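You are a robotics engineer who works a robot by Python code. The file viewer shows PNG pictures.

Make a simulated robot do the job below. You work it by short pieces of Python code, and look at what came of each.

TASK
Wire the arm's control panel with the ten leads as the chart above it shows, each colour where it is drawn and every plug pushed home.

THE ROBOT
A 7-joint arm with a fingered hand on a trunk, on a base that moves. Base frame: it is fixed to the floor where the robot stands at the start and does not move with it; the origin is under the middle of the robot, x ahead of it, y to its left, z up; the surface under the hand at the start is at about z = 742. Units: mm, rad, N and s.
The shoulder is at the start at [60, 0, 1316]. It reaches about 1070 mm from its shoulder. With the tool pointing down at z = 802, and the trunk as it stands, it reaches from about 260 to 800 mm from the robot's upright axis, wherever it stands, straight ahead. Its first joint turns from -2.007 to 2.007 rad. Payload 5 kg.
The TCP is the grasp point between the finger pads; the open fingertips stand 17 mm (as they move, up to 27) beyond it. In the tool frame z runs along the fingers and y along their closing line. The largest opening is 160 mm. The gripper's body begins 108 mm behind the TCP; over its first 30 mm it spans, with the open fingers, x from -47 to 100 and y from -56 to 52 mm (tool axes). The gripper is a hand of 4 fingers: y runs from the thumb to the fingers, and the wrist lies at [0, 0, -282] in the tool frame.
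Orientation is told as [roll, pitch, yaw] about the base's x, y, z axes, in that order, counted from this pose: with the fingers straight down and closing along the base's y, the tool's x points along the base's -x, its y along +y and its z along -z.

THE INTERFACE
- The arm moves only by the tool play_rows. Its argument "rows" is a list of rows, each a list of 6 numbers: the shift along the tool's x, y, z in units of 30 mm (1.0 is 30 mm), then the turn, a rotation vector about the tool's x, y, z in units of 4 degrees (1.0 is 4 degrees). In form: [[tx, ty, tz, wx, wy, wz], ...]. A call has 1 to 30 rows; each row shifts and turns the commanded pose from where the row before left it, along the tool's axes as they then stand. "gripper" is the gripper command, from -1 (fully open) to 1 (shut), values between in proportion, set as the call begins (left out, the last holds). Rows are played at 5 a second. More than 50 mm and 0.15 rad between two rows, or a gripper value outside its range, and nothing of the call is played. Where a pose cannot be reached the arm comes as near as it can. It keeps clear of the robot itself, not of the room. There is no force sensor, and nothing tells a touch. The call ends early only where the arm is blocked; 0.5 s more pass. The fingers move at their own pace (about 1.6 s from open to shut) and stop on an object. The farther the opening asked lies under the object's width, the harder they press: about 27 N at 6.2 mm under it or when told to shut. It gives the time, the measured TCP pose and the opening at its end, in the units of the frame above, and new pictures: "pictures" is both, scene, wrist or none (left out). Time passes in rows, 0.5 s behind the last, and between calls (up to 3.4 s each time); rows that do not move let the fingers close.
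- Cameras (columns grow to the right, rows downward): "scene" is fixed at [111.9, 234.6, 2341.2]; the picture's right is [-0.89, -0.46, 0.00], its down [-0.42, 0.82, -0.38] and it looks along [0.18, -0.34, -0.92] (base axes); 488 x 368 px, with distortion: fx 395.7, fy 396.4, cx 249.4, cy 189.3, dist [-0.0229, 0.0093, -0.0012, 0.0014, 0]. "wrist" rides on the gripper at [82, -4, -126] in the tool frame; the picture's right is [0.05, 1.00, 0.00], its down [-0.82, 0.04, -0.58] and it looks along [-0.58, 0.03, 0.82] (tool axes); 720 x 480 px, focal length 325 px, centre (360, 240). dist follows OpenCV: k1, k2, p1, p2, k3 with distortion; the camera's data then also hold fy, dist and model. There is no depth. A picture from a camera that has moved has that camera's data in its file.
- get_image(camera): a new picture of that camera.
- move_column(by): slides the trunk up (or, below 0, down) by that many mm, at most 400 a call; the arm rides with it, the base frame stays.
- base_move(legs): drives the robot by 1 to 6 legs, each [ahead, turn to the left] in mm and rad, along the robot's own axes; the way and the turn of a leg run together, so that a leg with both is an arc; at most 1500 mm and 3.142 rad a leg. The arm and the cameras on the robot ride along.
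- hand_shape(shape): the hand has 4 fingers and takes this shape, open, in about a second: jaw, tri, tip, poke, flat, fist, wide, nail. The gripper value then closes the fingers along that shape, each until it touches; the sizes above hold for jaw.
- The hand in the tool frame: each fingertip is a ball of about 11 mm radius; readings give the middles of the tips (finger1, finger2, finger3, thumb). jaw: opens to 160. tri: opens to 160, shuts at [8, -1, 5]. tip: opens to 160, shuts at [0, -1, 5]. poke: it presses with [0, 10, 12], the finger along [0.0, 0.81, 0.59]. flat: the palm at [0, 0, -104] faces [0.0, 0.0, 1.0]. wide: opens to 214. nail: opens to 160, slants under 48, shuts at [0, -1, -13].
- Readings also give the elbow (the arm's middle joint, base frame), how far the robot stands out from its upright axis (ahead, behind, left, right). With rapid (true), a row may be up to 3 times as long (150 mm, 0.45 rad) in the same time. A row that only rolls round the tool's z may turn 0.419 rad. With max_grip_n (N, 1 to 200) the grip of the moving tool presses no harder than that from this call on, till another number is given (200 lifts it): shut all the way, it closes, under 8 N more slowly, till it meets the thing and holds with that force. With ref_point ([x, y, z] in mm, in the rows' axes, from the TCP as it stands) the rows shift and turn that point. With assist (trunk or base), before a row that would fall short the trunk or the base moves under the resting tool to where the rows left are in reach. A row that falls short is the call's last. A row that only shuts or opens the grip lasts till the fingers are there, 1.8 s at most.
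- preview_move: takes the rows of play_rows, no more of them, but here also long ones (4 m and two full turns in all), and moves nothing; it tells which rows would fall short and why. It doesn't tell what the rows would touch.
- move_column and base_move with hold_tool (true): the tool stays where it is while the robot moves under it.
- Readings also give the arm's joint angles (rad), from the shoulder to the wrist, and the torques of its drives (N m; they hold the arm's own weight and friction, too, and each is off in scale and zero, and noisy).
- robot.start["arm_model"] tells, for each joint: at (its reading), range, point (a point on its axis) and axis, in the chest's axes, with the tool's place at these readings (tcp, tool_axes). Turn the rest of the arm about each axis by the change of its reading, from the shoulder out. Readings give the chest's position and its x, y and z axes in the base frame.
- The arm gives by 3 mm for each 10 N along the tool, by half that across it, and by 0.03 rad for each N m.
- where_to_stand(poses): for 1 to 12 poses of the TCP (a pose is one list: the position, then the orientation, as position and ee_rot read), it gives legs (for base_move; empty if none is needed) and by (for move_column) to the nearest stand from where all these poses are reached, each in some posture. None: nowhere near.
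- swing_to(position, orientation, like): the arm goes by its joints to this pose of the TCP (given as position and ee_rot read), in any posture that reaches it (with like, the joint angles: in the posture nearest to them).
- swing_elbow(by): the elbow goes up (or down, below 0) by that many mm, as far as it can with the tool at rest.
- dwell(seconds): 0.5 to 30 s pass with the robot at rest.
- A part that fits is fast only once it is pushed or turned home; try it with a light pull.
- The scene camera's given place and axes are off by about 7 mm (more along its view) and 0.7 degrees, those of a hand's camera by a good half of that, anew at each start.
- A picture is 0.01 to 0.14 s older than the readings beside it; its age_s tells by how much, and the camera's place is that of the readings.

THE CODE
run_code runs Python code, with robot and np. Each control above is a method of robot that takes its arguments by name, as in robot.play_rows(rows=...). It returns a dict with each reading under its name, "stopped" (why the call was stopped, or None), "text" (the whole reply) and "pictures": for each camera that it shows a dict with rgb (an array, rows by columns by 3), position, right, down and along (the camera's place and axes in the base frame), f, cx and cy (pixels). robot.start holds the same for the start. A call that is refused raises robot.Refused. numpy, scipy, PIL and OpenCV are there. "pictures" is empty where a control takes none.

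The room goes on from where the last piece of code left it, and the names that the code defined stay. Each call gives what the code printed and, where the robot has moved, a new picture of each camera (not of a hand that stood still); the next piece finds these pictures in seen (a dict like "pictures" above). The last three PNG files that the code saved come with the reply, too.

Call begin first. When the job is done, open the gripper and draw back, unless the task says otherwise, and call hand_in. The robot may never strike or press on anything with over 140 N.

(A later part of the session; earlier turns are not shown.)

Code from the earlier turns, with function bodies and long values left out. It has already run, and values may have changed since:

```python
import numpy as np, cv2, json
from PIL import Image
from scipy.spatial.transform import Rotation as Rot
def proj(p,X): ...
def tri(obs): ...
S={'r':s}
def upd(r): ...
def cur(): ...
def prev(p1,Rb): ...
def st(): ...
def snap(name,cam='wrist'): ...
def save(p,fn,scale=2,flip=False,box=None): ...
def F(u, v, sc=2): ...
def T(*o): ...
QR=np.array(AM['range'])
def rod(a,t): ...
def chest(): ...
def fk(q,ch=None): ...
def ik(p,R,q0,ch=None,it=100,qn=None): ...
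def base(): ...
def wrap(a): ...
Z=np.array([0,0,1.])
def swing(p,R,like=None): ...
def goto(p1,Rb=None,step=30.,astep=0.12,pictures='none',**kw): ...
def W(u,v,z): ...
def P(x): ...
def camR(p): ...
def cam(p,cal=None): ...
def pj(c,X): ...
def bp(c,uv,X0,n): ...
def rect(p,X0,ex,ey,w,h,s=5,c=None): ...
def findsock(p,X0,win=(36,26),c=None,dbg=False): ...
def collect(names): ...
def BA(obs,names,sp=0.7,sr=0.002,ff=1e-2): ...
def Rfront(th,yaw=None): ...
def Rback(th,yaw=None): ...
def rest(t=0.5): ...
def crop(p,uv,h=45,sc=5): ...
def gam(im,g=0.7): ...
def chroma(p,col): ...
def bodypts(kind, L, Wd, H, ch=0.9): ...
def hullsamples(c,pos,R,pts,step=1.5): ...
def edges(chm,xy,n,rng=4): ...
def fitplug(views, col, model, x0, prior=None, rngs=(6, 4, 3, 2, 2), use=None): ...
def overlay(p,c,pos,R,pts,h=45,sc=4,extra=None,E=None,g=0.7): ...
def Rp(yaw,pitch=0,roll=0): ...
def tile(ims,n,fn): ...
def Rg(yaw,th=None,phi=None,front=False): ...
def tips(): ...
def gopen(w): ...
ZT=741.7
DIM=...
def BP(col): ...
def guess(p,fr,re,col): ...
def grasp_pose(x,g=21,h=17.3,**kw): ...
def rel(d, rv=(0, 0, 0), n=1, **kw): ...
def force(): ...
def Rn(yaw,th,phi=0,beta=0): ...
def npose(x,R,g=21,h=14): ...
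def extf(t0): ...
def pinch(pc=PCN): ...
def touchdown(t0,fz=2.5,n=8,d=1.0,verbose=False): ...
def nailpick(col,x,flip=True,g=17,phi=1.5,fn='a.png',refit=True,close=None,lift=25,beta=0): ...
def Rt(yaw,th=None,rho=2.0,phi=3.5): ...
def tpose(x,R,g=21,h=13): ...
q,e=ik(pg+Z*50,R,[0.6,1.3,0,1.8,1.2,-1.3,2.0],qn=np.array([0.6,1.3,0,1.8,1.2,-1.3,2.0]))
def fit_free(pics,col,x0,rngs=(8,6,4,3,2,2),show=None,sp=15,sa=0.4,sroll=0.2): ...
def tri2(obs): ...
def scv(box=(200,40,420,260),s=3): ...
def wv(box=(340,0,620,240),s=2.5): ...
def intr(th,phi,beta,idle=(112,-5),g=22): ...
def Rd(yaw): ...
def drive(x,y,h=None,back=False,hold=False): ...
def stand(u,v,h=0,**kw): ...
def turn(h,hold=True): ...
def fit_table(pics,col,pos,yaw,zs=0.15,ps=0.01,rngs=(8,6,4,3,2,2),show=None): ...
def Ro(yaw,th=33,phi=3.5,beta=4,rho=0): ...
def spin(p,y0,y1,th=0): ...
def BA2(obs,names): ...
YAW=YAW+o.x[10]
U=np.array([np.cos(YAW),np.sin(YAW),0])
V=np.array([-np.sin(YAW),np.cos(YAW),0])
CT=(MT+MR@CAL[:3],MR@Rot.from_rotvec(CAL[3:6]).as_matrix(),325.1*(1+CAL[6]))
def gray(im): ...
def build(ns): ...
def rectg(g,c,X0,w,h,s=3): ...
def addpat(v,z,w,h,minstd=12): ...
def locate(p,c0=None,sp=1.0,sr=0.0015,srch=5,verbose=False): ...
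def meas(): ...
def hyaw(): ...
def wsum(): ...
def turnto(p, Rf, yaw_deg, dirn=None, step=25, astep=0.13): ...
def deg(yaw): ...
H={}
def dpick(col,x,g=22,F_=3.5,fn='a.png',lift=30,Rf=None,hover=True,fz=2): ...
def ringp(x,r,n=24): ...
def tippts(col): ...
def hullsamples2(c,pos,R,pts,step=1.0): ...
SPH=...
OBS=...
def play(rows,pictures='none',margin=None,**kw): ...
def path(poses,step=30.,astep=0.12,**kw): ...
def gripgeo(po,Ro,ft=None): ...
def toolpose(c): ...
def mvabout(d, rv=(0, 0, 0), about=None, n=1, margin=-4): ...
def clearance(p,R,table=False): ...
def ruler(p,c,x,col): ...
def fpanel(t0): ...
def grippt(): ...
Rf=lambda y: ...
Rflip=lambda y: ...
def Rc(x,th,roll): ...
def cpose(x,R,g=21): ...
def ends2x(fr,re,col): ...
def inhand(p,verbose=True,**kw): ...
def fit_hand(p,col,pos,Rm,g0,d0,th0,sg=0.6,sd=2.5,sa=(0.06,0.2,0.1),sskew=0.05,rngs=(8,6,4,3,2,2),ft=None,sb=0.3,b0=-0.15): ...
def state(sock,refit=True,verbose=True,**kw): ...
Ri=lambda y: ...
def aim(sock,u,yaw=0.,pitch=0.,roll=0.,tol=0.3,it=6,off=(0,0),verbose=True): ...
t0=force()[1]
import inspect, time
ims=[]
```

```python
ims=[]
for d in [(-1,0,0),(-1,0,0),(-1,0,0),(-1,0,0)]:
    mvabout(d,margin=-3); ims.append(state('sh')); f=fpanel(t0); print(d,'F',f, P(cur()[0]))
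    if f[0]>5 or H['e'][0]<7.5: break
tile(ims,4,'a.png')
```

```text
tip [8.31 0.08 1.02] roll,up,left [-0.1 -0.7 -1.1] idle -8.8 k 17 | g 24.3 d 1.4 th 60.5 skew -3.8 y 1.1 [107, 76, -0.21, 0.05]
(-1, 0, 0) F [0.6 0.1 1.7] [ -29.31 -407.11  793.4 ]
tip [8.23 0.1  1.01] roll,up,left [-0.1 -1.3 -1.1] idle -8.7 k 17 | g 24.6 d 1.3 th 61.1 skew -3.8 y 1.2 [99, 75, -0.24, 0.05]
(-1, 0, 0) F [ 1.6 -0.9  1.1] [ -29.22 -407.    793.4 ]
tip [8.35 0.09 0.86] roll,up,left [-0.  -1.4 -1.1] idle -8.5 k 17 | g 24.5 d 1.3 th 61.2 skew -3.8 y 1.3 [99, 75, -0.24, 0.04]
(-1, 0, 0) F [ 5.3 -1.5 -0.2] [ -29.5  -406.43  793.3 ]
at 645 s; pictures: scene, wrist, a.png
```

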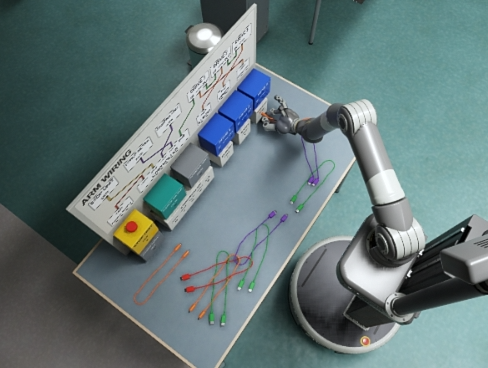

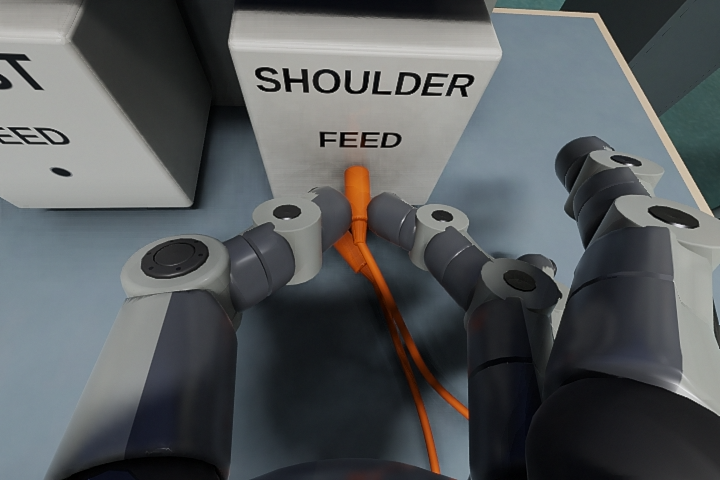

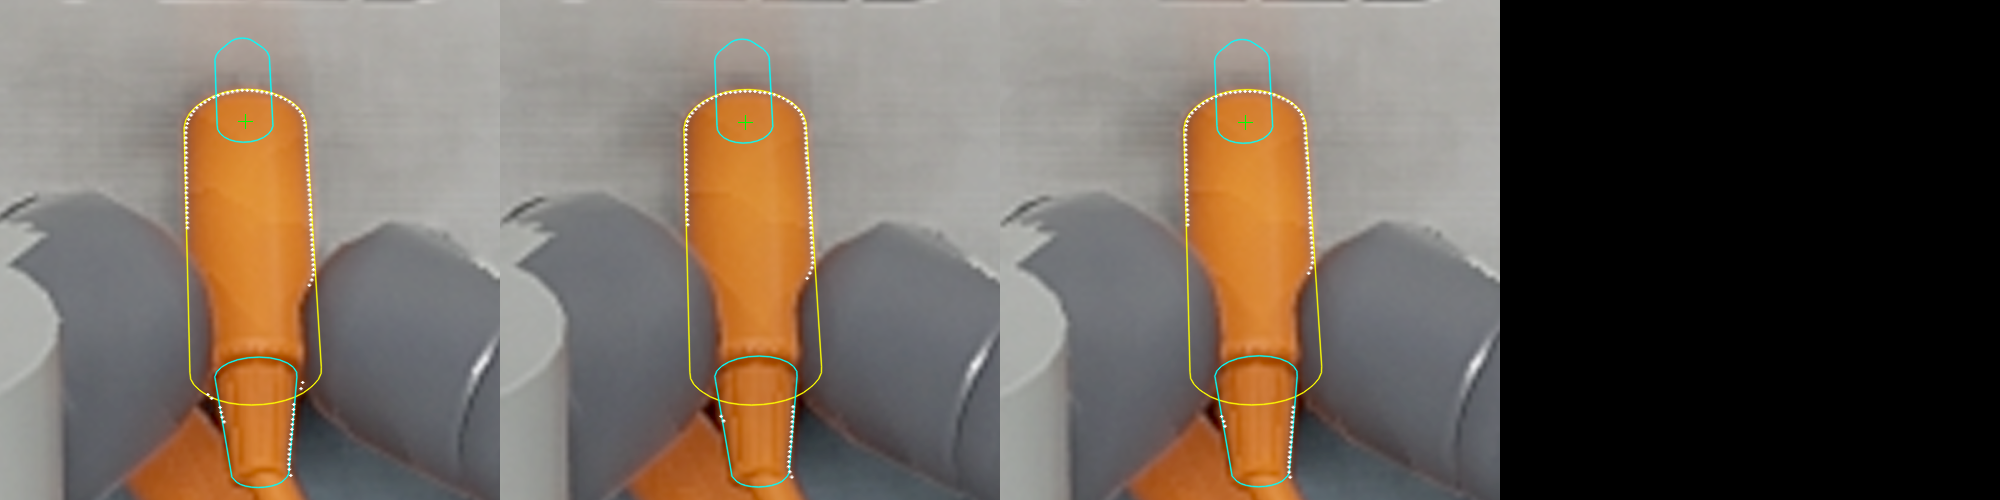

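```python
ims=[]
for d in [(4,-0.5,-0.5),(3,-0.5,-0.5),(2,0,0),(-5,0,0)]:
    mvabout(d,margin=-3); ims.append(state('sh')); f=fpanel(t0); print(d,'F',f, P(cur()[0]))
play([[0]*6]*3,gripper=gopen(30),margin=-3)
p=snap('rel'); print(S['r']['fingertips'])
ims.append(overlay(p,CT,H['hp'],H['hR'],BP('orange'),h=50,sc=5)); tile(ims,5,'a.png')
goto(cur()[0]-U*60+Z*40,cur()[1],15)
print(P(cur()[0]))
```

```text
tip [8.28 0.15 1.03] roll,up,left [-0.   0.2 -0.1] idle -6.6 k 17 | g 24.2 d 1.3 th 59.5 skew -4.8 y 1.3 [101, 74, -0.21, 0.06]
(4, -0.5, -0.5) F [ 1.6  0.  -0. ] [ -28.69 -407.23  792.4 ]
tip [8.34 0.13 0.99] roll,up,left [-0.  1. -0.] idle -6.2 k 17 | g 23.9 d 1.4 th 58.6 skew -4.8 y 1.2 [102, 75, -0.21, 0.05]
(3, -0.5, -0.5) F [-6.   1.3  2.8] [ -28.18 -407.26  791.9 ]
tip [8.73 0.08 0.11] roll,up,left [-0.  -0.   0.1] idle -5.4 k 17 | g 23.7 d 1.6 th 59.5 skew -4.9 y 1.3 [99, 73, -0.16, 0.06]
(2, 0, 0) F [-9.6  1.9  3.1] [ -28.11 -407.76  792.4 ]
tip [8.41 0.1  0.55] roll,up,left [-0.  -0.  -0.1] idle -6.1 k 17 | g 24.0 d 1.5 th 59.7 skew -4.7 y 1.3 [100, 74, -0.18, 0.07]
(-5, 0, 0) F [-3.8  1.   2.6] [ -28.63 -407.63  792.7 ]
[[30.4, 124.7, -14.3], [0.4, 24.9, 5.3], [-29.9, 123.6, -15.5], [0.2, -27.6, 3.8]]
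[ -86.45 -407.5   831.5 ]
at 650 s; pictures: scene, wrist
```

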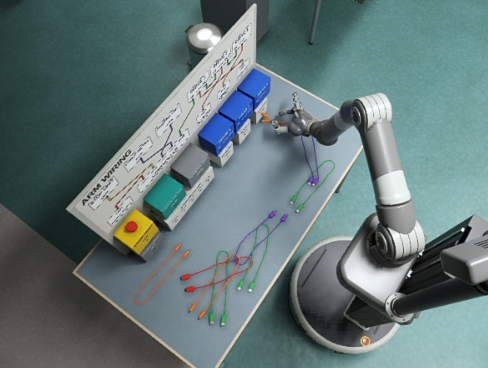

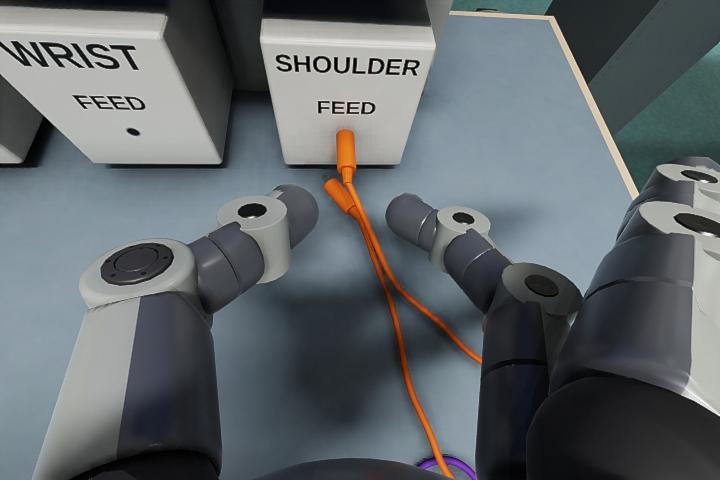

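```python
goto(W(-250,-400,980),Rfront(np.radians(40)),30,gripper=-1,max_grip_n=8)
rest(); p1=snap('o1')
st()
stand(-790,450,0,back=False)
st()
```

```text
pos [286.7, -645.5, 979.3] rot [-0.001, 0.698, 3.013] open 158.1 q [0.834, 0.421, 0.007, 2.136, 1.278, 0.585, -0.698] t 653.1
base [-784.11  458.8 ] -0.6 None []
pos [360.3, -121.8, 980.1] rot [-0.002, 0.696, 3.006] open 158.1 q [0.834, 0.419, 0.005, 2.138, 1.286, 0.579, -0.698] t 663.6
at 664 s; pictures: scene, wrist
```

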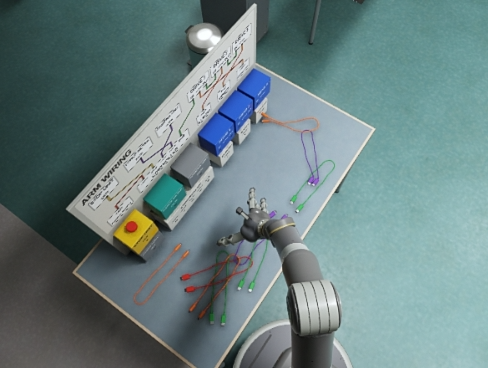

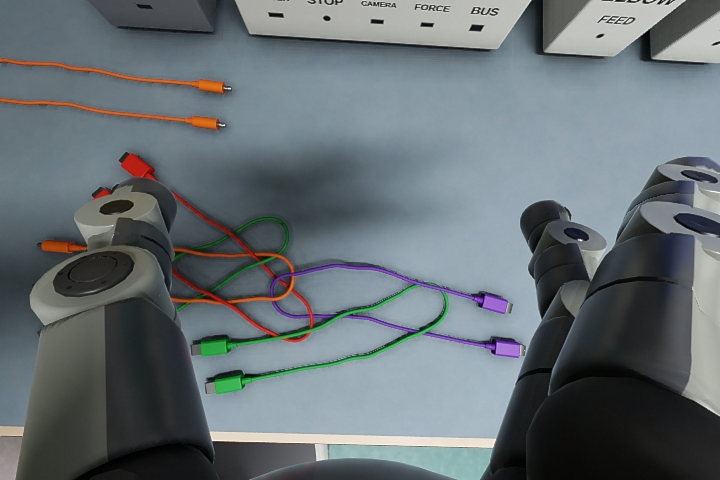

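```python
goto(W(-250,330,900),Rfront(np.radians(40)),30)
rest(); p2=snap('o2')
Image.fromarray(cv2.resize(p2['rgb'][60:470,150:560],None,fx=3,fy=3,interpolation=cv2.INTER_CUBIC)).save('a.png')
goto(W(-250,220,870),Rfront(np.radians(40)),30)
rest(); p3=snap('o3')
Image.fromarray(cv2.resize(p3['rgb'][100:470,150:560],None,fx=3,fy=3,interpolation=cv2.INTER_CUBIC)).save('b.png')
Image.fromarray(p1['rgb']).save('c.png')
```

```text
at 668 s; pictures: scene, wrist, a.png, b.png, c.png
```

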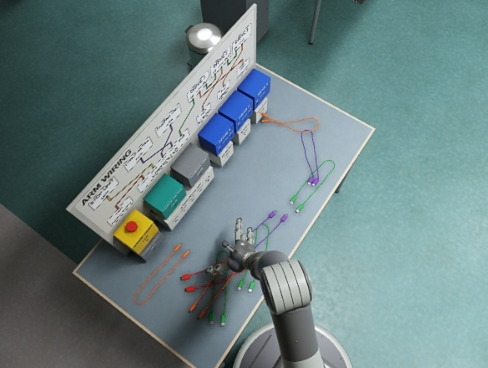

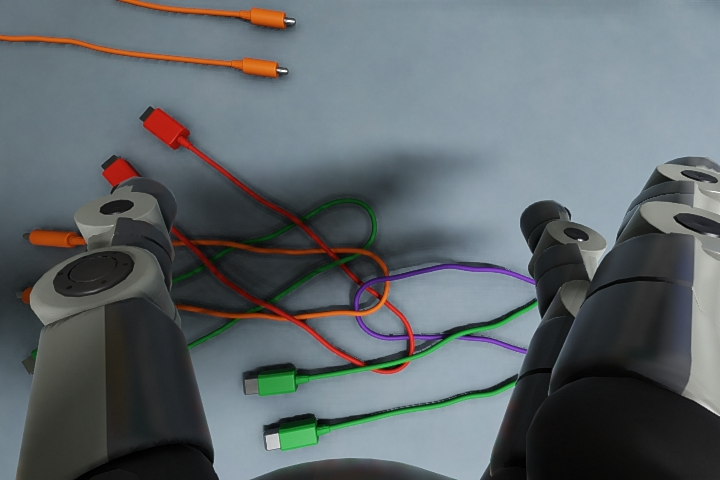

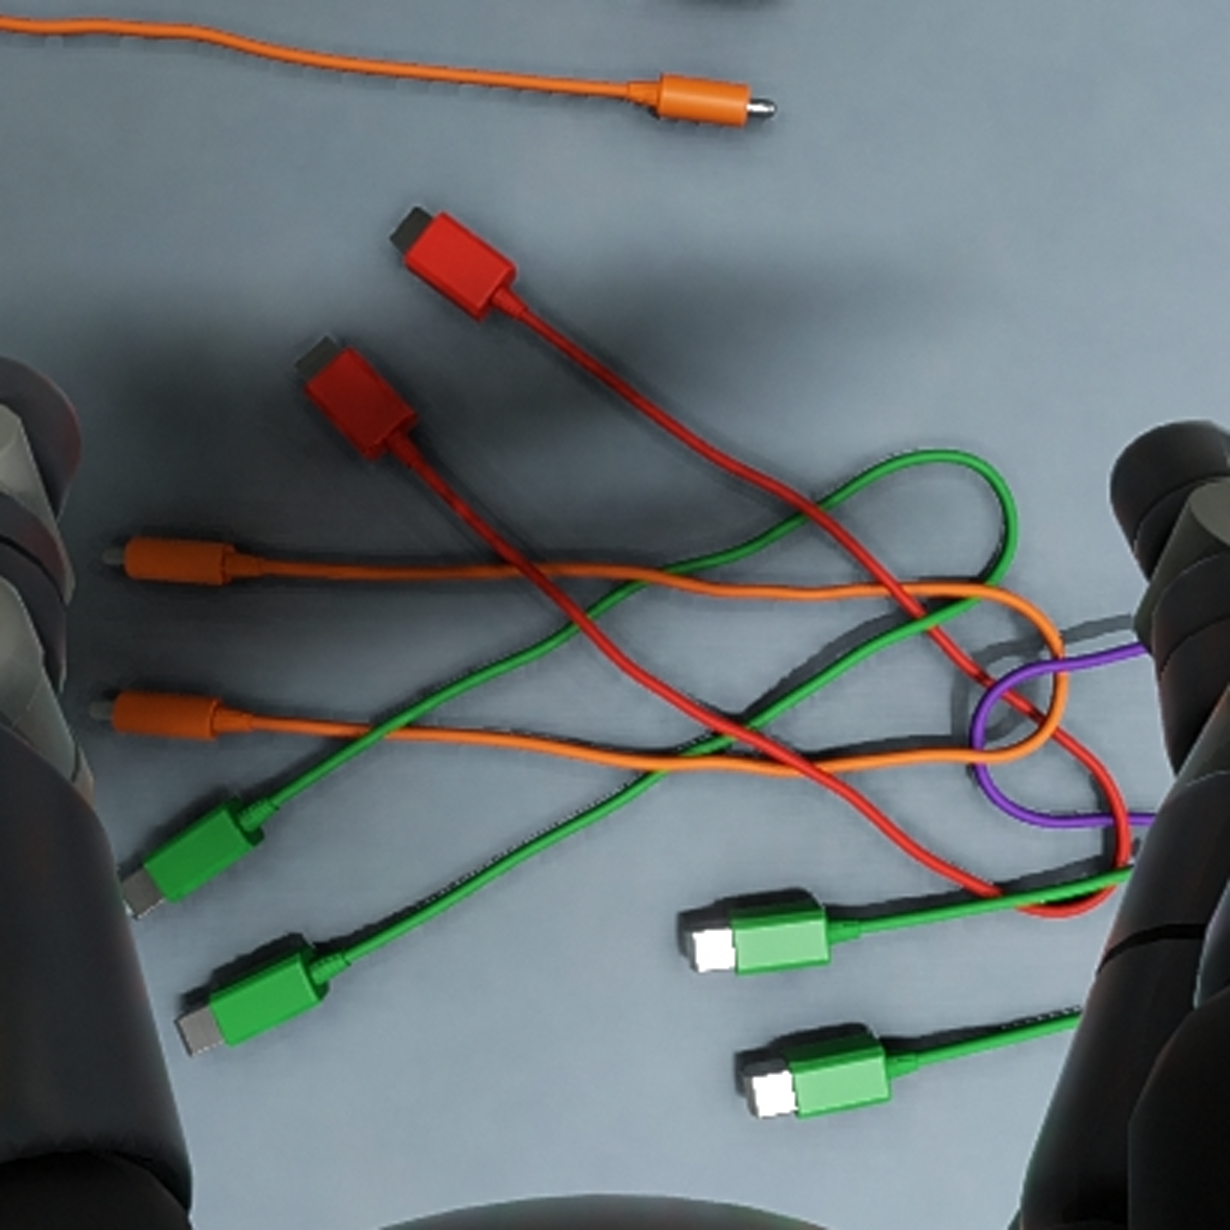

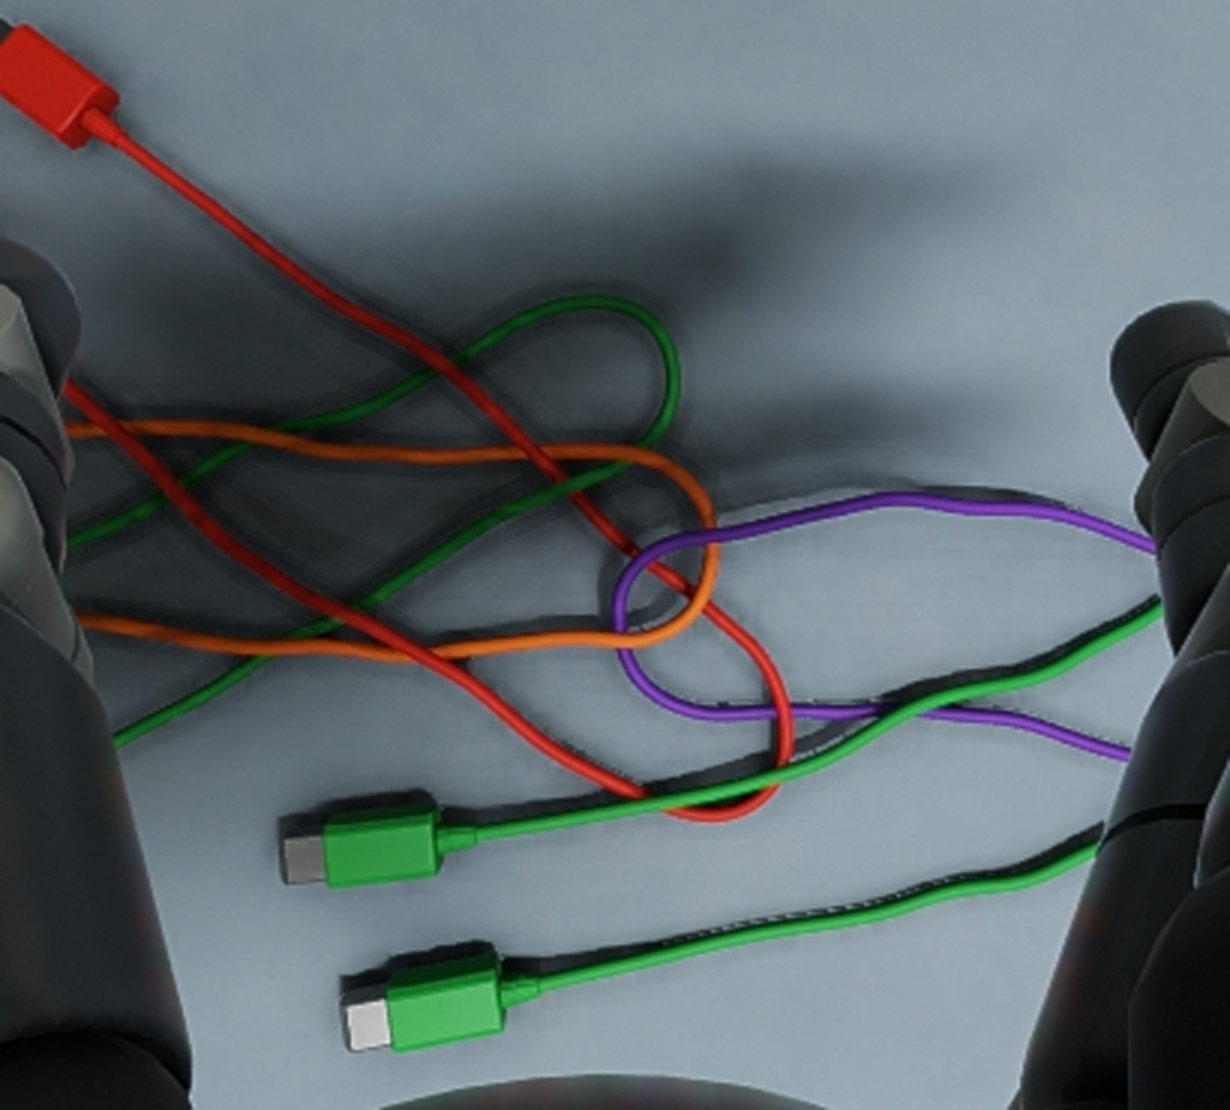

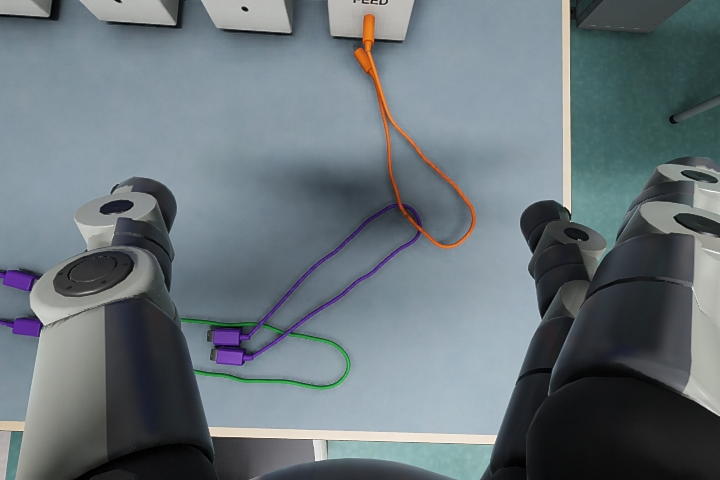

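```python
HUE={'red':(0,12),'orange':(24,11),'yellow':(50,12),'green':(130,30),'purple':(272,25)}
def cmask(rgb,col):
    h=cv2.cvtColor(cv2.GaussianBlur(rgb,(0,0),0.6).astype(np.float32)/255,cv2.COLOR_RGB2HSV)
    d=np.abs((h[...,0]-HUE[col][0]+180)%360-180)
    return ((d<HUE[col][1])&(h[...,1]>0.33)&(h[...,2]>0.1)).astype(np.float32)
def topview(p,img,u0,v0,rad,z,sc=2,c=None):
    c=cam(p) if c is None else c
    n=int(2*rad*sc); g=(np.arange(n)+.5)/sc-rad
    uu,vv=np.meshgrid(u0-g,v0-g,indexing='ij'); X=W(0,0,z)+uu[...,None]*U+vv[...,None]*V
    q=pj(c,X).astype(np.float32); q[((X-c[0])@c[1][:,2])<10]=-99
    return cv2.remap(img,q[...,0],q[...,1],cv2.INTER_CUBIC),uu,vv
def findplugs(p,col,u0,v0,rad=60,zoff=0):
    d=DIM[col]; sc=2; m,uu,vv=topview(p,cmask(p['rgb'],col),u0,v0,rad+35,ZT+d[3]*0.6+zoff,sc)
    m=np.clip(m,0,1); k=int(34*sc); g=(np.arange(2*k+1)-k)/sc; A,B=np.meshgrid(-g,-g,indexing='ij')
    best=np.full(m.shape,-9.,np.float32); arg=np.zeros(m.shape)
    for a in np.radians(np.arange(0,360,5)):
        x=A*np.cos(a)+B*np.sin(a); y=np.abs(-A*np.sin(a)+B*np.cos(a))
        body=(np.abs(x)<14)&(y<d[2]/2); ring=(np.abs(x)<19)&(y<d[2]/2+6)&~((np.abs(x)<15.5)&(y<d[2]/2+2))&~((x<0)&(y<5))
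        tail=(x<-14)&(x>-26)&(y<2); nose=(x>16)&(x<27)&(y<3)
        K=body/body.sum()-0.8*ring/ring.sum()+0.25*tail/tail.sum()-0.25*nose/nose.sum()
        s=cv2.filter2D(m,-1,K.astype(np.float32),borderType=cv2.BORDER_CONSTANT); w=s>best; best[w]=s[w]; arg[w]=a
    best[np.hypot(uu-u0,vv-v0)>rad]=-9; out=[]
    while len(out)<6:
        i=np.unravel_index(best.argmax(),best.shape)
        if best[i]<0.72: break
        a=arg[i]; out.append((np.array([*W(uu[i]+14*np.cos(a),vv[i]+14*np.sin(a),ZT+d[3]/2),YAW+a,0,0]),float(best[i])))
        best[np.hypot(uu-uu[i],vv-vv[i])<d[2]+2]=-9; best[(np.abs((uu-uu[i])*np.cos(a)+(vv-vv[i])*np.sin(a))<26)&(np.abs(-(uu-uu[i])*np.sin(a)+(vv-vv[i])*np.cos(a))<d[2]*.8)]=-9
    return out
def desc(x): return '(%.1f,%.1f) h%.1f'%(*P(x[:3])[:2],deg(x[3]))
def getplug(p,col,u0,v0,rad=40,h0=None,show=None):
    o=findplugs(p,col,u0,v0,rad+14)
    if not o: raise RuntimeError('no plug found')
    x=min(o,key=lambda t:np.hypot(*(P(t[0][:3])[:2]-[u0,v0]))+(0 if h0 is None else 20*abs(wrap(t[0][3]-YAW-np.radians(h0)))))[0]
    return fit_table([p],col,x[:3],x[3],rngs=(5,4,3,2,2),show=show)
t=time.time()
for col in ['red','orange','green']:
    print(col,[(desc(x),round(s,2)) for x,s in findplugs(p2,col,-250,370,200)])
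print('orange',[(desc(x),round(s,2)) for x,s in findplugs(p3,'orange',-90,300,80)],time.time()-t)
xa=getplug(p3,'orange',-108,291,20); xb=getplug(p3,'orange',-63,288,20)
print(SPH, OBS)
```

```text
red [('(-155.2,389.7) h55.0', 1.21), ('(-197.9,415.6) h45.0', 1.2)]
orange [('(-108.5,290.3) h-95.0', 1.25), ('(-64.0,286.8) h-95.0', 1.24), ('(-303.2,470.2) h90.0', 1.24), ('(-258.2,470.8) h90.0', 1.23), ('(-254.8,417.0) h-80.0', 0.79), ('(-300.3,416.5) h-80.0', 0.75)]
green [('(-351.7,454.0) h130.0', 1.21), ('(-388.7,434.4) h115.0', 1.21), ('(-403.9,266.8) h105.0', 1.1), ('(-363.7,285.0) h100.0', 1.06)]
orange [('(-109.0,289.8) h-95.0', 1.24), ('(-64.5,286.3) h-95.0', 1.23), ('(-56.8,340.0) h80.0', 0.77), ('(-101.3,343.5) h80.0', 0.73)] 9.96554708480835
Traceback (most recent call last):
  File "code98", line 34, in getplug
    return fit_table([p],col,x[:3],x[3],rngs=(5,4,3,2,2),show=show)
  File "code59", line 7, in fit_table
    x,inf=fitplug(views,col,model,x0,lambda x:np.r_[(x[2]-z0)/zs*3,x[4]/ps*3,x[5]/ps*3,(x[:2]-x0[:2])/20,x[6]/.3],rngs,use)
          ~~~~~~~^^^^^^^^^^^^^^^^^^^^^^^^^^^^^^^^^^^^^^^^^^^^^^^^^^^^^^^^^^^^^^^^^^^^^^^^^^^^^^^^^^^^^^^^^^^^^^^^^^^^^^^^^^
  File "code22", line 54, in fitplug
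    a,b,t,n,xy=hullsamples(c,pos,R,pts); e,ok=edges(chroma(p,col),xy,n,rng)
                                                    ~~~~~~^^^^^^^
  File "code22", line 7, in chroma
    p[key]=im@h
           ~~^~
ValueError: matmul: Input operand 1 has a mismatch in its core dimension 0, with gufunc signature (n?,k),(k,m?)->(n?,m?) (size 2 is different from 3)
at 668 s; pictures: none, as the robot has not moved
```

```python
HSVH=HUE; HUE={'orange':(1.0,0.42,0.08),'red':(1.0,0.12,0.1),'purple':(0.55,0.2,0.9),'green':(0.15,0.9,0.25),'yellow':(1.0,0.8,0.1)}
def cmask(rgb,col):
    h=cv2.cvtColor(cv2.GaussianBlur(rgb,(0,0),0.6).astype(np.float32)/255,cv2.COLOR_RGB2HSV)
    d=np.abs((h[...,0]-HSVH[col][0]+180)%360-180)
    return ((d<HSVH[col][1])&(h[...,1]>0.33)&(h[...,2]>0.1)).astype(np.float32)
def tv(p,u0,v0,rad=150,sc=2.5,z=None,step=50):
    im,uu,vv=topview(p,p['rgb'],u0,v0,rad,ZT+3 if z is None else z,sc); im=gam(im,0.8).copy()
    for u in np.arange(np.ceil((u0-rad)/step)*step,u0+rad,step):
        y=int((u0+rad-u)*sc); cv2.putText(im,'%d'%u,(2,y+4),0,0.4,(255,255,0),1)
        for v in np.arange(np.ceil((v0-rad)/step)*step,v0+rad,step):
            x=int((v0+rad-v)*sc); cv2.drawMarker(im,(x,y),(255,255,0),cv2.MARKER_CROSS,5,1); cv2.putText(im,'%d'%v,(x-12,10),0,0.4,(255,255,0),1)
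    return im
def sv(im,fn): Image.fromarray(im).save(fn)
xa=getplug(p3,'orange',-108,291,20); xb=getplug(p3,'orange',-63,288,20)
R=Rback(0)
goto(W(-220,305,930),Rfront(0),gripper=gopen(2))
turnto(W(-220,305,900),lambda y:Rback(0,y),0)
st(); print(S['r']['fingertips'])
goto(W(-86,304,800),R); rest()
```

```text
plug orange P [-107.84  292.13  747.7 ] yaw -94.6 pitch,roll [-0.  0.] bias -0.23 n 52 med 0.05
plug orange P [-63.17 287.87 747.7 ] yaw -94.8 pitch,roll [-0. -0.] bias -0.28 n 52 med 0.06
!! short 2.3 0.055 ["out of reach, approached as far as the arm can: row 27 (row 27: the arm would meet the robot's body; short by 1.0 mm and 0.052 rad)"]
pos [409.9, 50.5, 897.8] rot [0.0, -0.001, -0.186] open 0.2 q [1.159, 1.944, 1.899, 1.871, 2.353, -2.606, -3.009] t 677.1
Traceback (most recent call last):
  File "code100", line 17, in <module>
    turnto(W(-220,305,900),lambda y:Rback(0,y),0)
    ~~~~~~^^^^^^^^^^^^^^^^^^^^^^^^^^^^^^^^^^^^^^^
  File "code67", line 19, in turnto
    return path(poses,step=step,astep=astep)
  File "code69", line 31, in path
    print('!! short',round(e,1),round(a,3),[l for l in r['text'].split('\n') if 'short' in l or 'block' in l]); st(); raise RuntimeError('short')
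                                                                                                                      ^^^^^^^^^^^^^^^^^^^^^^^^^^^
RuntimeError: short
at 677 s; pictures: scene, wrist
```

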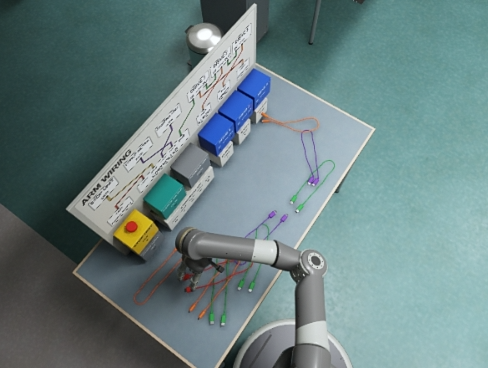

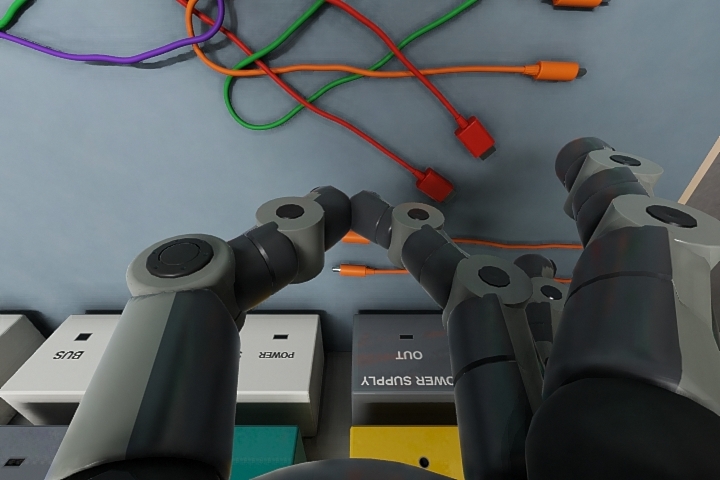

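```python
print(QR)
def ik6(p,R,q0,ch=None,q3=0.,it=40,lim=False):
    # elbow up (third joint held), no joint limits
    q=np.array(q0,float); idx=[0,1,3,4,5,6]; q[2]=q3
    for k in range(it):
        x,Rx,pts,axs=fk(q,ch); e=np.r_[(p-x)/300,Rot.from_matrix(R@Rx.T).as_rotvec()]
        if np.linalg.norm(e)<1e-3: break
        J=np.vstack([np.cross(axs,x-pts).T/300,axs.T])[:,idx]
        dq=J.T@np.linalg.solve(J@J.T+1e-3*np.eye(6),e); m=np.abs(dq).max()
        q[idx]+=dq*min(1,0.4/m)
    return q,np.linalg.norm(e)
def qnow(): return np.array(S['r']['joint angles'])
def solutions(p,R,ch=None):
    out=[]; b=base(); a=wrap(np.arctan2(p[1]-b[1],p[0]-b[0])-b[2])
    for s in (1,-1):
      for q5 in (0,2,-2):
        q,e=ik6(p,R,[-a,0.6,0,1.7,q5,s*1.0,0],ch,it=80)
        if e<2e-3:
            q[[4,5,6]]=wrap(q[[4,5,6]])
            for qq in (q,np.r_[q[:4],wrap(q[4]+np.pi),-q[5],wrap(q[6]+np.pi)]):
                if all(np.abs(qq-o).max()>0.1 for o in out): out.append(qq)
    return out
for R_ in (Rfront(0),Rback(0),Rfront(np.radians(50))):
    print(np.round(solutions(W(-220,305,900),R_),2))
goto(W(-300,305,1050),cur()[1]); st()
```

```text
[[-1.95  1.95]
 [-0.31  2.71]
 [-2.57  2.57]
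 [ 0.03  2.57]
 [-2.86  2.86]
 [-2.86  2.86]
 [-3.    3.  ]]
[[ 0.28  0.59  0.    1.87 -0.21  0.79  1.07]
 [ 0.28  0.59  0.    1.87  2.94 -0.79 -2.07]
 [ 0.28  0.59  0.    1.87 -2.94 -0.79 -1.66]
 [ 0.28  0.59  0.    1.87  0.21  0.79  1.48]]
[[ 0.29  0.59  0.    1.87 -0.21  0.79 -2.07]
 [ 0.29  0.59  0.    1.87  2.94 -0.79  1.07]
 [ 0.28  0.59  0.    1.87 -2.94 -0.79  1.48]
 [ 0.28  0.59  0.    1.87  0.21  0.79 -1.66]]
[[ 0.48  0.57  0.    2.46  2.37  0.9  -1.73]
 [ 0.48  0.57  0.    2.46 -0.77 -0.9   1.41]
 [ 0.48  0.57  0.    2.46 -0.3  -0.9   1.88]
 [ 0.48  0.57  0.    2.46  2.84  0.9  -1.26]]
pos [332.7, 61.1, 1050.4] rot [0.002, -0.003, -0.186] open 0.2 q [1.323, 1.573, 1.976, 2.03, 2.742, -2.501, -2.939] t 678.8
at 679 s; pictures: scene, wrist
```

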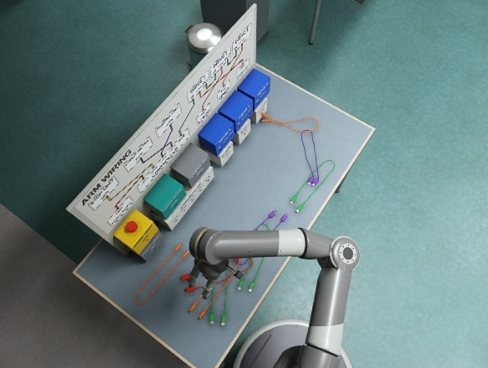

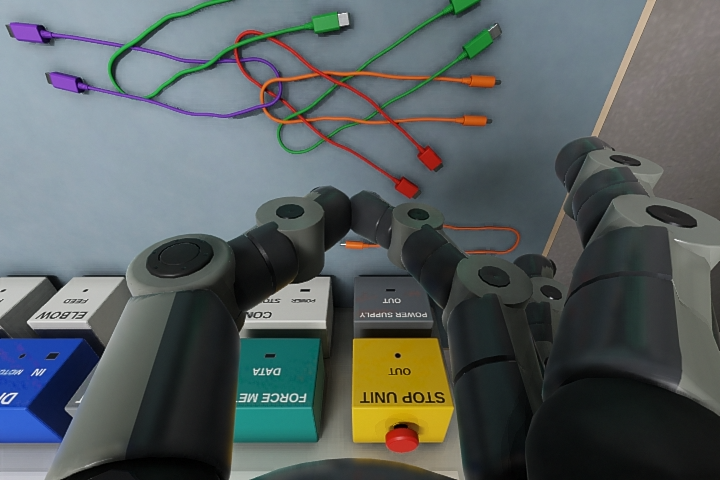

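```python
def solutions(p,R,ch=None):
    out=[]; b=base() if ch is None else np.r_[ch[0][:2],np.arctan2(ch[1][1,0],ch[1][0,0])]; a=wrap(np.arctan2(p[1]-b[1],p[0]-b[0])-b[2])
    for s in (1,-1):
      for q5 in (0,2,-2):
        q,e=ik6(p,R,[-a,0.6,0,1.7,q5,s*1.0,0],ch,it=80)
        if e<2e-3:
            q[4:]=wrap(q[4:])
            if all(np.abs(q-o).max()>0.1 for o in out): out.append(q)
    return sorted(out,key=lambda q:-margin(q))
def margin(q): return np.minimum(q-QR[:,0],QR[:,1]-q).min()
def interp(poses,p0=None,Ra=None,step=25,astep=0.08):
    if p0 is None: p0,Ra=cur()
    out=[]
    for p,R in poses:
        rv=Rot.from_matrix(Ra.T@R).as_rotvec(); n=int(max(1,np.ceil(np.linalg.norm(p-p0)/step),np.ceil(np.linalg.norm(rv)/astep)))
        out+=[(p0+(p-p0)*(i+1)/n,Ra@Rot.from_rotvec(rv*(i+1)/n).as_matrix()) for i in range(n)]; p0,Ra=p,R
    return out
def simq(poses,q0=None,ch=None,start=(None,None)):
    q=qnow() if q0 is None else q0; q3=q[2]; m=9; s=9; em=0
    for p,R in interp(poses,*start):
        q3*=0.9; q,e=ik6(p,R,q,ch,q3=q3,it=25); m=min(m,margin(q)); s=min(s,abs(q[5])); em=max(em,e)
    return dict(q=q.round(2),margin=round(m,2),q6min=round(s,2),err=round(em,3))
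goto(W(-380,305,1150),cur()[1])
sol=solutions(W(-330,305,1100),Rback(0)); print(np.round(sol,2))
q=[s for s in sol if s[5]>0][0]
swing(W(-330,305,1100),Rback(0),q); st()
```

```text
!! short 61.2 0.004 None ['out of reach, approached as far as the arm can: row 3 (row 3: joint 5, 7 at its end (1 is at the shoulder); short by 10.0 mm and 0.0 rad)']
pos [290.1, 67.6, 1102.5] rot [0.0, -0.006, -0.185] open 0.2 q [1.431, 1.422, 2.037, 2.082, 2.864, -2.417, -2.997] t 680.6
Traceback (most recent call last):
  File "code102", line 23, in <module>
    goto(W(-380,305,1150),cur()[1])
    ~~~~^^^^^^^^^^^^^^^^^^^^^^^^^^^
  File "code15", line 8, in goto
    print('!! short',round(e,1),round(a,3),r['stopped'], [l for l in r['text'].split('\n') if 'short' in l or 'block' in l]); st(); raise RuntimeError('short')
                                                                                                                                    ^^^^^^^^^^^^^^^^^^^^^^^^^^^
RuntimeError: short
at 681 s; pictures: scene, wrist
```

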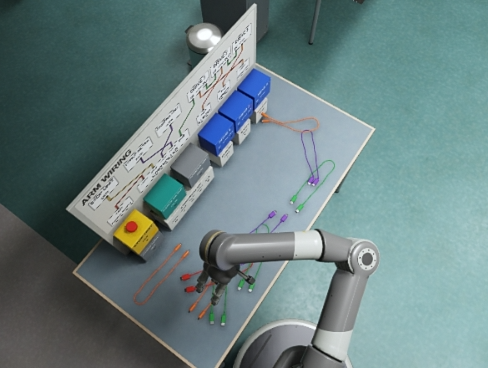

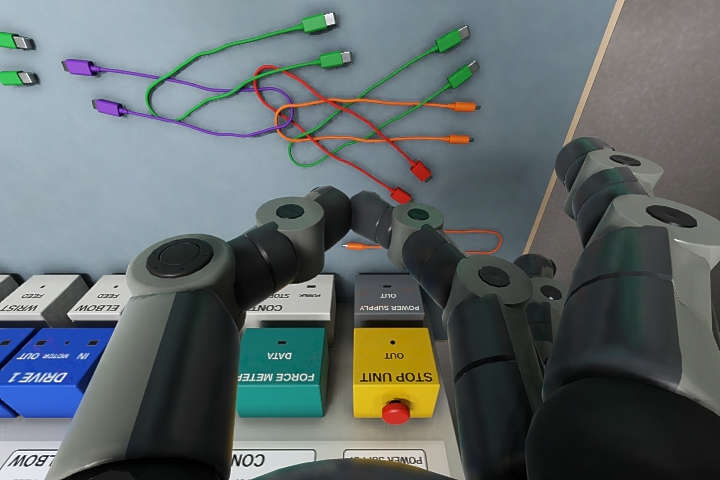

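```python
def jclear(q1,q0=None):
    q0=qnow() if q0 is None else q0; c=[];
    for s in np.linspace(0,1,40):
        x,Rx,pts,_=fk(q0+(q1-q0)*s); c.append((clearance(x,Rx,True)[0],*P(x)))
    c=np.array(c); return c[:,0].min().round(),c[:,1:].min(0).round(),c[:,1:].max(0).round()
def reset(p,R,pick=None):
    sol=solutions(p,R); q=[s for s in sol if s[5]>0 and margin(s)>0.05][0] if pick is None else sol[pick]
    c=jclear(q); print('to',q.round(2),'clear',c)
    if c[0]<40: raise RuntimeError('swing too near')
    swing(p,R,q); st()
reset(W(-340,305,1100),Rback(0))
```

```text
to [ 0.37  0.05  0.    2.08 -0.33  1.19 -2.27] clear (np.float64(51.0), array([-342.,  305.,  987.]), array([ -68.,  433., 1103.]))
pos [292.0, 66.8, 1100.1] rot [0.002, -0.002, -0.132] open 0.2 q [0.532, 0.052, 0.168, 2.077, -0.332, 1.189, -2.265] t 691.5
at 691 s; pictures: scene, wrist
```

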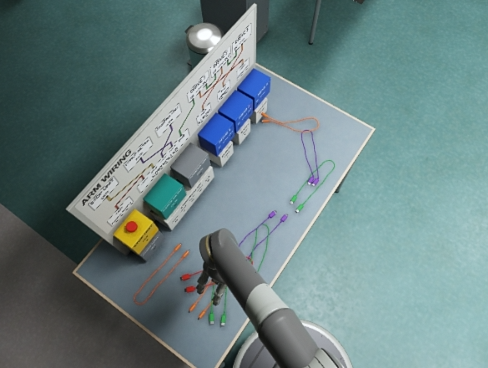

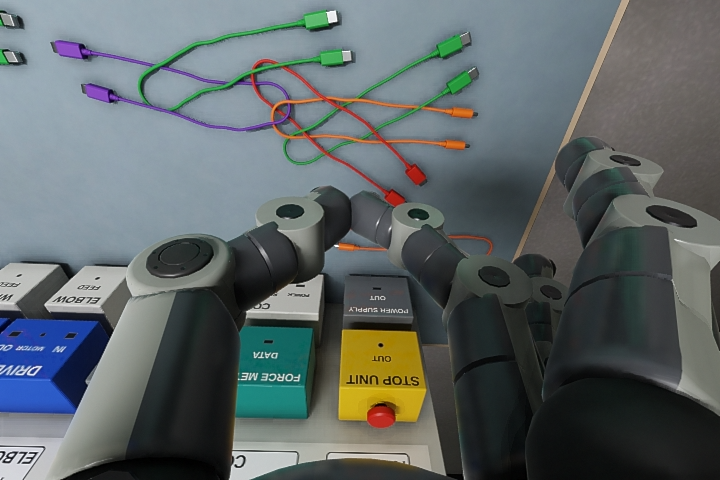

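```python
R=Rback(0,YAW+np.radians(-4.7))
path([(W(-150,304,900),R),(W(-84.5,304,830),R),(W(-84.5,304,785),R)]); rest(); p=snap('s0'); t0=force()[1]
xa=getplug(p,'orange',-108,291,20) if False else xa
goto(W(-84.5,305,760.8),R,step=6); print(tips()[:,2]-ZT,extf(t0))
im1=wv((240,120,480,300),3)
goto(W(-135,307,760.8),R,step=5); im2=wv((240,120,480,300),3); print(extf(t0))
goto(W(-130,307,830),R,step=15); rest(); p=snap('s1')
tile([im1,im2],2,'a.png')
print([(desc(x),round(s,2)) for x,s in findplugs(p,'orange',-130,300,80)])
```

```text
[14.93 13.2  13.78 14.91] [ 0.37 -0.06 -0.3 ]
[ 0.58 -0.19  3.1 ]
[('(-156.7,300.1) h-115.0', 1.23)]
at 701 s; pictures: scene, wrist, a.png
```

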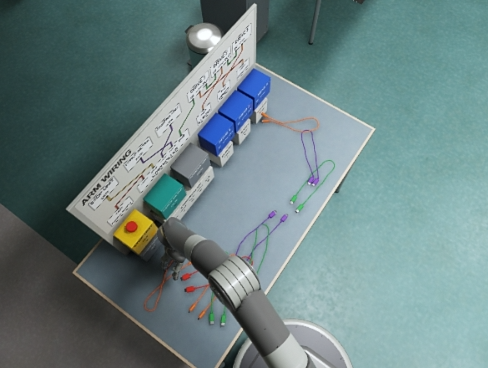

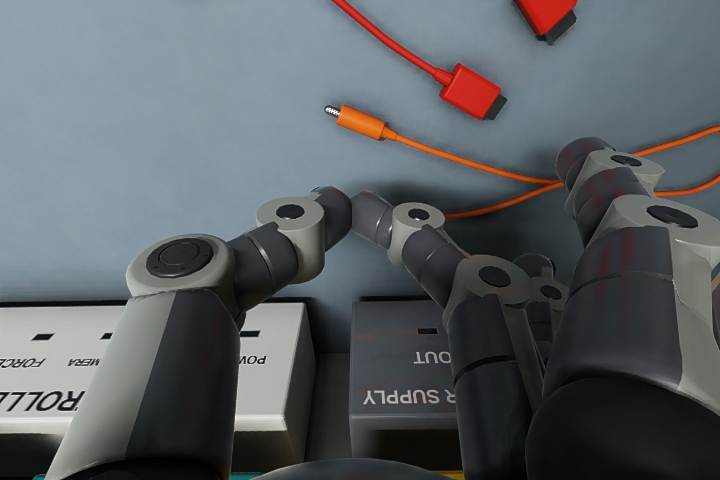

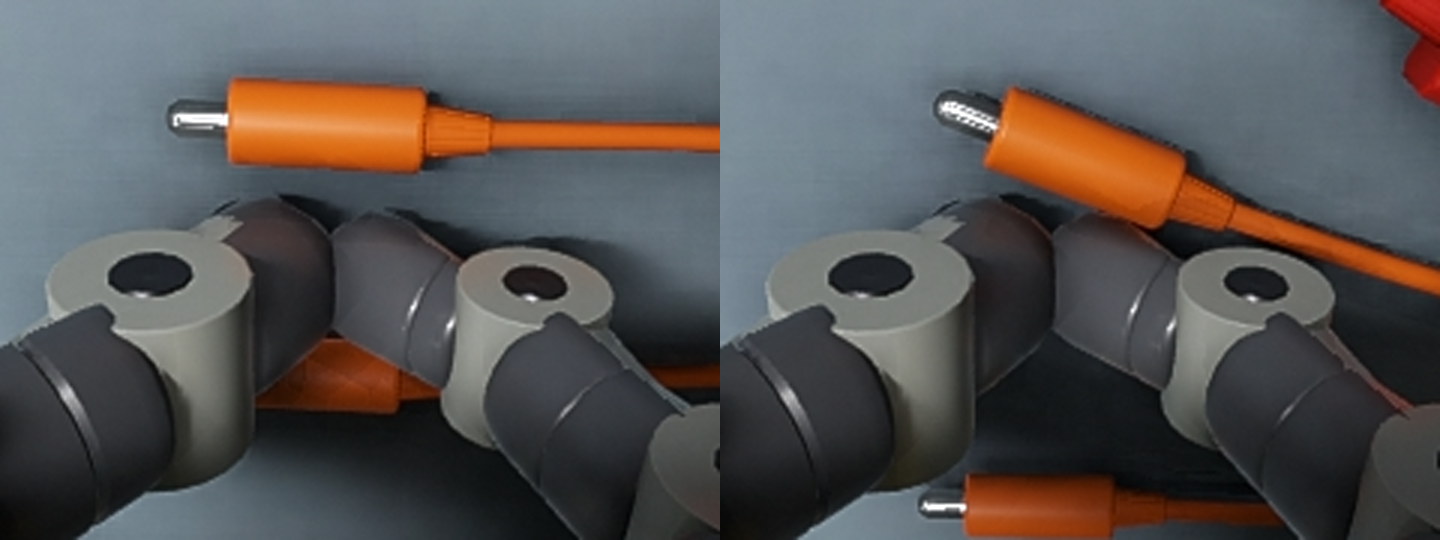

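```python
xo=getplug(p,'orange',-157,300,20)
Rz=lambda a:Rot.from_euler('z',a).as_matrix()
def Ryaw(R): y=R[:,1]; return np.arctan2(y[1],y[0])+np.pi/2     # heading of the camera side
def turnposes(p,R,k=0,p0=None,R0_=None):
    if p0 is None: p0,R0_=cur()
    y0=Ryaw(R0_); d=wrap(Ryaw(R)-y0)+2*np.pi*k; n=int(max(1,np.ceil(abs(d)/0.7)))
    L0=Rz(-y0)@R0_; L1=Rz(-Ryaw(R))@R; rv=Rot.from_matrix(L0.T@L1).as_rotvec()
    return [(p0+(p-p0)*(i+1)/n,Rz(y0+d*(i+1)/n)@L0@Rot.from_rotvec(rv*(i+1)/n).as_matrix()) for i in range(n)],d
def go(p,R,k=None,step=25,astep=0.12,dry=False,mmin=0.08,**kw):
    c=[]
    for k_ in ((0,1,-1) if k is None else (k,)):
        ps,d=turnposes(p,R,k_)
        if abs(d)>5.9: continue
        s=simq(ps); c.append((ps,d,s))
        if dry: print(k_,round(np.degrees(d)),s)
    if dry: return
    ok=[t for t in c if t[2]['margin']>mmin and t[2]['err']<0.01]
    if not ok: print([(round(np.degrees(t[1])),t[2]) for t in c]); raise RuntimeError('no way')
    ps,d,s=ok[0]; r=path(ps,step=step,astep=astep,**kw)
    if np.abs(qnow()-s['q']).max()>0.7: print('posture differs',qnow(),s)
    return r
print(np.degrees(Ryaw(cur()[1])-YAW)); st()
go(W(-200,300,900),Rflip(xo[3]),dry=True)
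```

```text
plug orange P [-155.56  299.84  747.7 ] yaw -112.8 pitch,roll [-0. -0.] bias -0.21 n 70 med 0.03
175.321084669699
pos [501.4, 41.4, 831.4] rot [-0.003, -0.001, -0.213] open 0.2 q [0.34, 0.897, 0.147, 1.536, -0.394, 0.838, -1.836] t 701.3
0 72 {'q': array([ 0.31,  0.66,  0.03,  1.77, -0.25,  0.86, -3.25]), 'margin': np.float64(-0.24), 'q6min': np.float64(0.83), 'err': np.float64(0.001)}
-1 -288 {'q': array([ 0.28,  0.66,  0.  ,  1.77, -0.22,  0.86,  3.02]), 'margin': np.float64(-0.02), 'q6min': np.float64(0.8), 'err': np.float64(0.0)}
at 701 s; pictures: none, as the robot has not moved
```

```python
R=Rn(xo[3],0,np.radians(1.5))
goto(W(-200,305,860),cur()[1])
go(W(-200,310,860),R)
upd(robot.hand_shape(shape='nail')); play([[0]*6]*3,gripper=gopen(23),max_grip_n=8); print(S['r']['fingertips'])
xo=nailpick('orange',xo,flip=False,g=16,phi=1.5)
```

```text
[[29.3, 124.3, -15.7], [0.4, 22.5, -11.9], [-30.3, 122.3, -12.1], [-0.6, -26.0, -13.5]]
plug orange P [-155.35  298.47  747.7 ] yaw -113.1 pitch,roll [-0. -0.] bias -0.07 n 83 med 0.06
down False [759.92 753.78 756.61 754.12] [ 0.28  0.14 -0.27]
held 4.8 [0.1, 12.0, -11.9] [-1.0, -17.1, -13.7]
at 719 s; pictures: scene, wrist, a.png
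```

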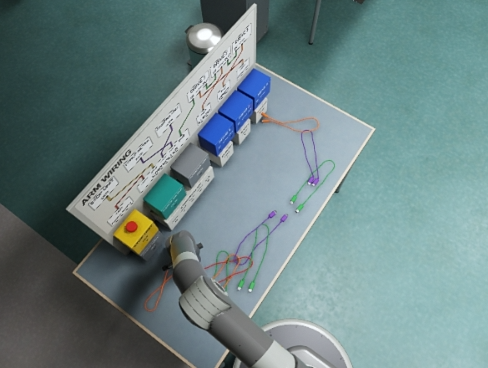

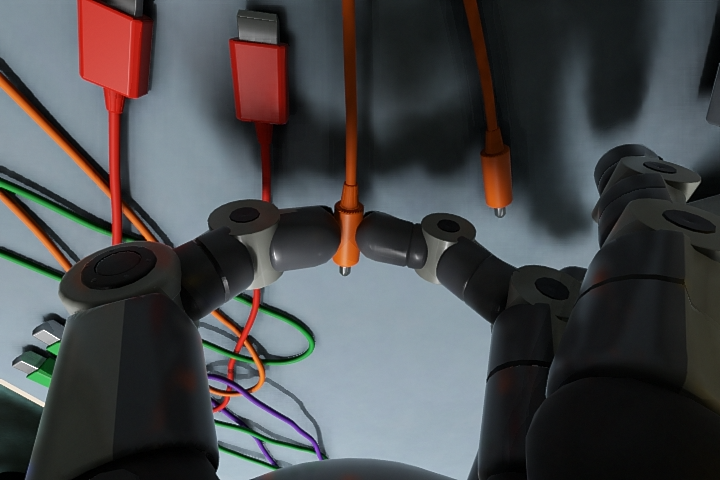

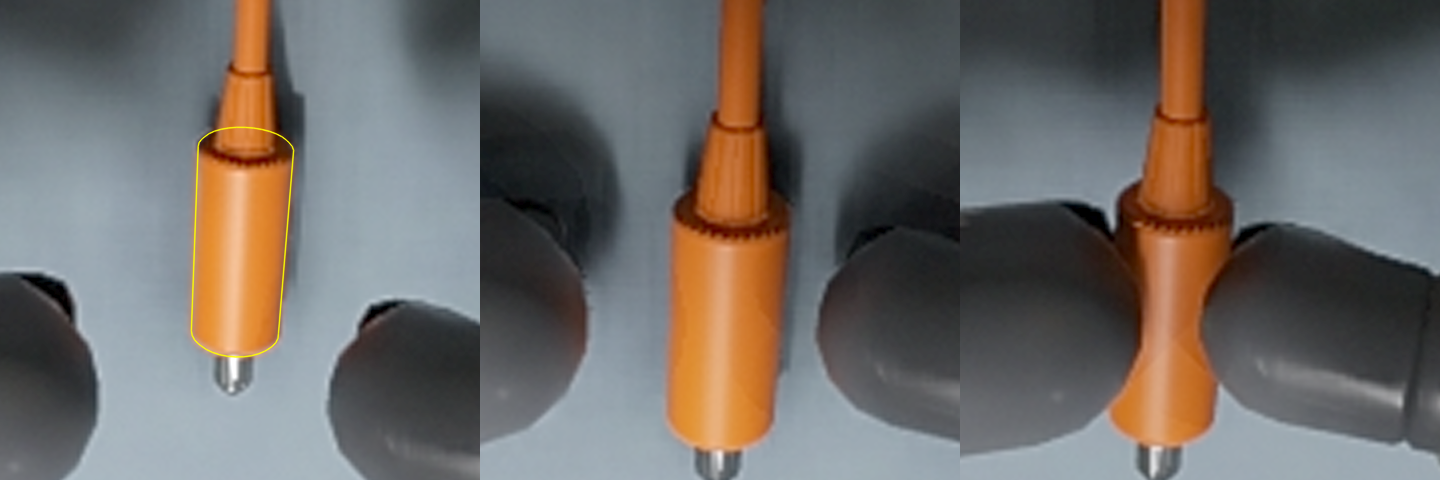

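```python
R=Rn(YAW-np.pi/2,0,np.radians(1.5))
goto(W(-150,310,860),cur()[1],15)
goto(W(-170,200,980),R,15)
turn(-90); st()
def fwd(d,hold=False):
    r=upd(robot.base_move(legs=[[float(d),0]],hold_tool=hold)); b=base()
    print('base',P([b[0],b[1],0])[:2],round(np.degrees(wrap(b[2]-YAW)),1),r['stopped'],[l for l in r['text'].split('\n') if 'short' in l or 'bump' in l])
sv(wv((0,0,720,480),1),'a.png')
fwd(330); st(); print(P(cur()[0]))
```

```text
base [-780.86  458.62] -91.1 None []
pos [441.1, -70.3, 979.7] rot [0.028, 0.003, -1.721] open 4.1 q [-1.121, 0.719, 0.202, 1.41, -0.466, 1.173, -0.539] t 737.4
base [-792.97  131.11] -90.7 None []
pos [394.1, -393.2, 980.1] rot [0.028, 0.003, -1.719] open 4.1 q [-1.119, 0.719, 0.204, 1.41, -0.464, 1.173, -0.539] t 740.0
[-177.93 -137.25  980.1 ]
at 740 s; pictures: scene, wrist, a.png
```

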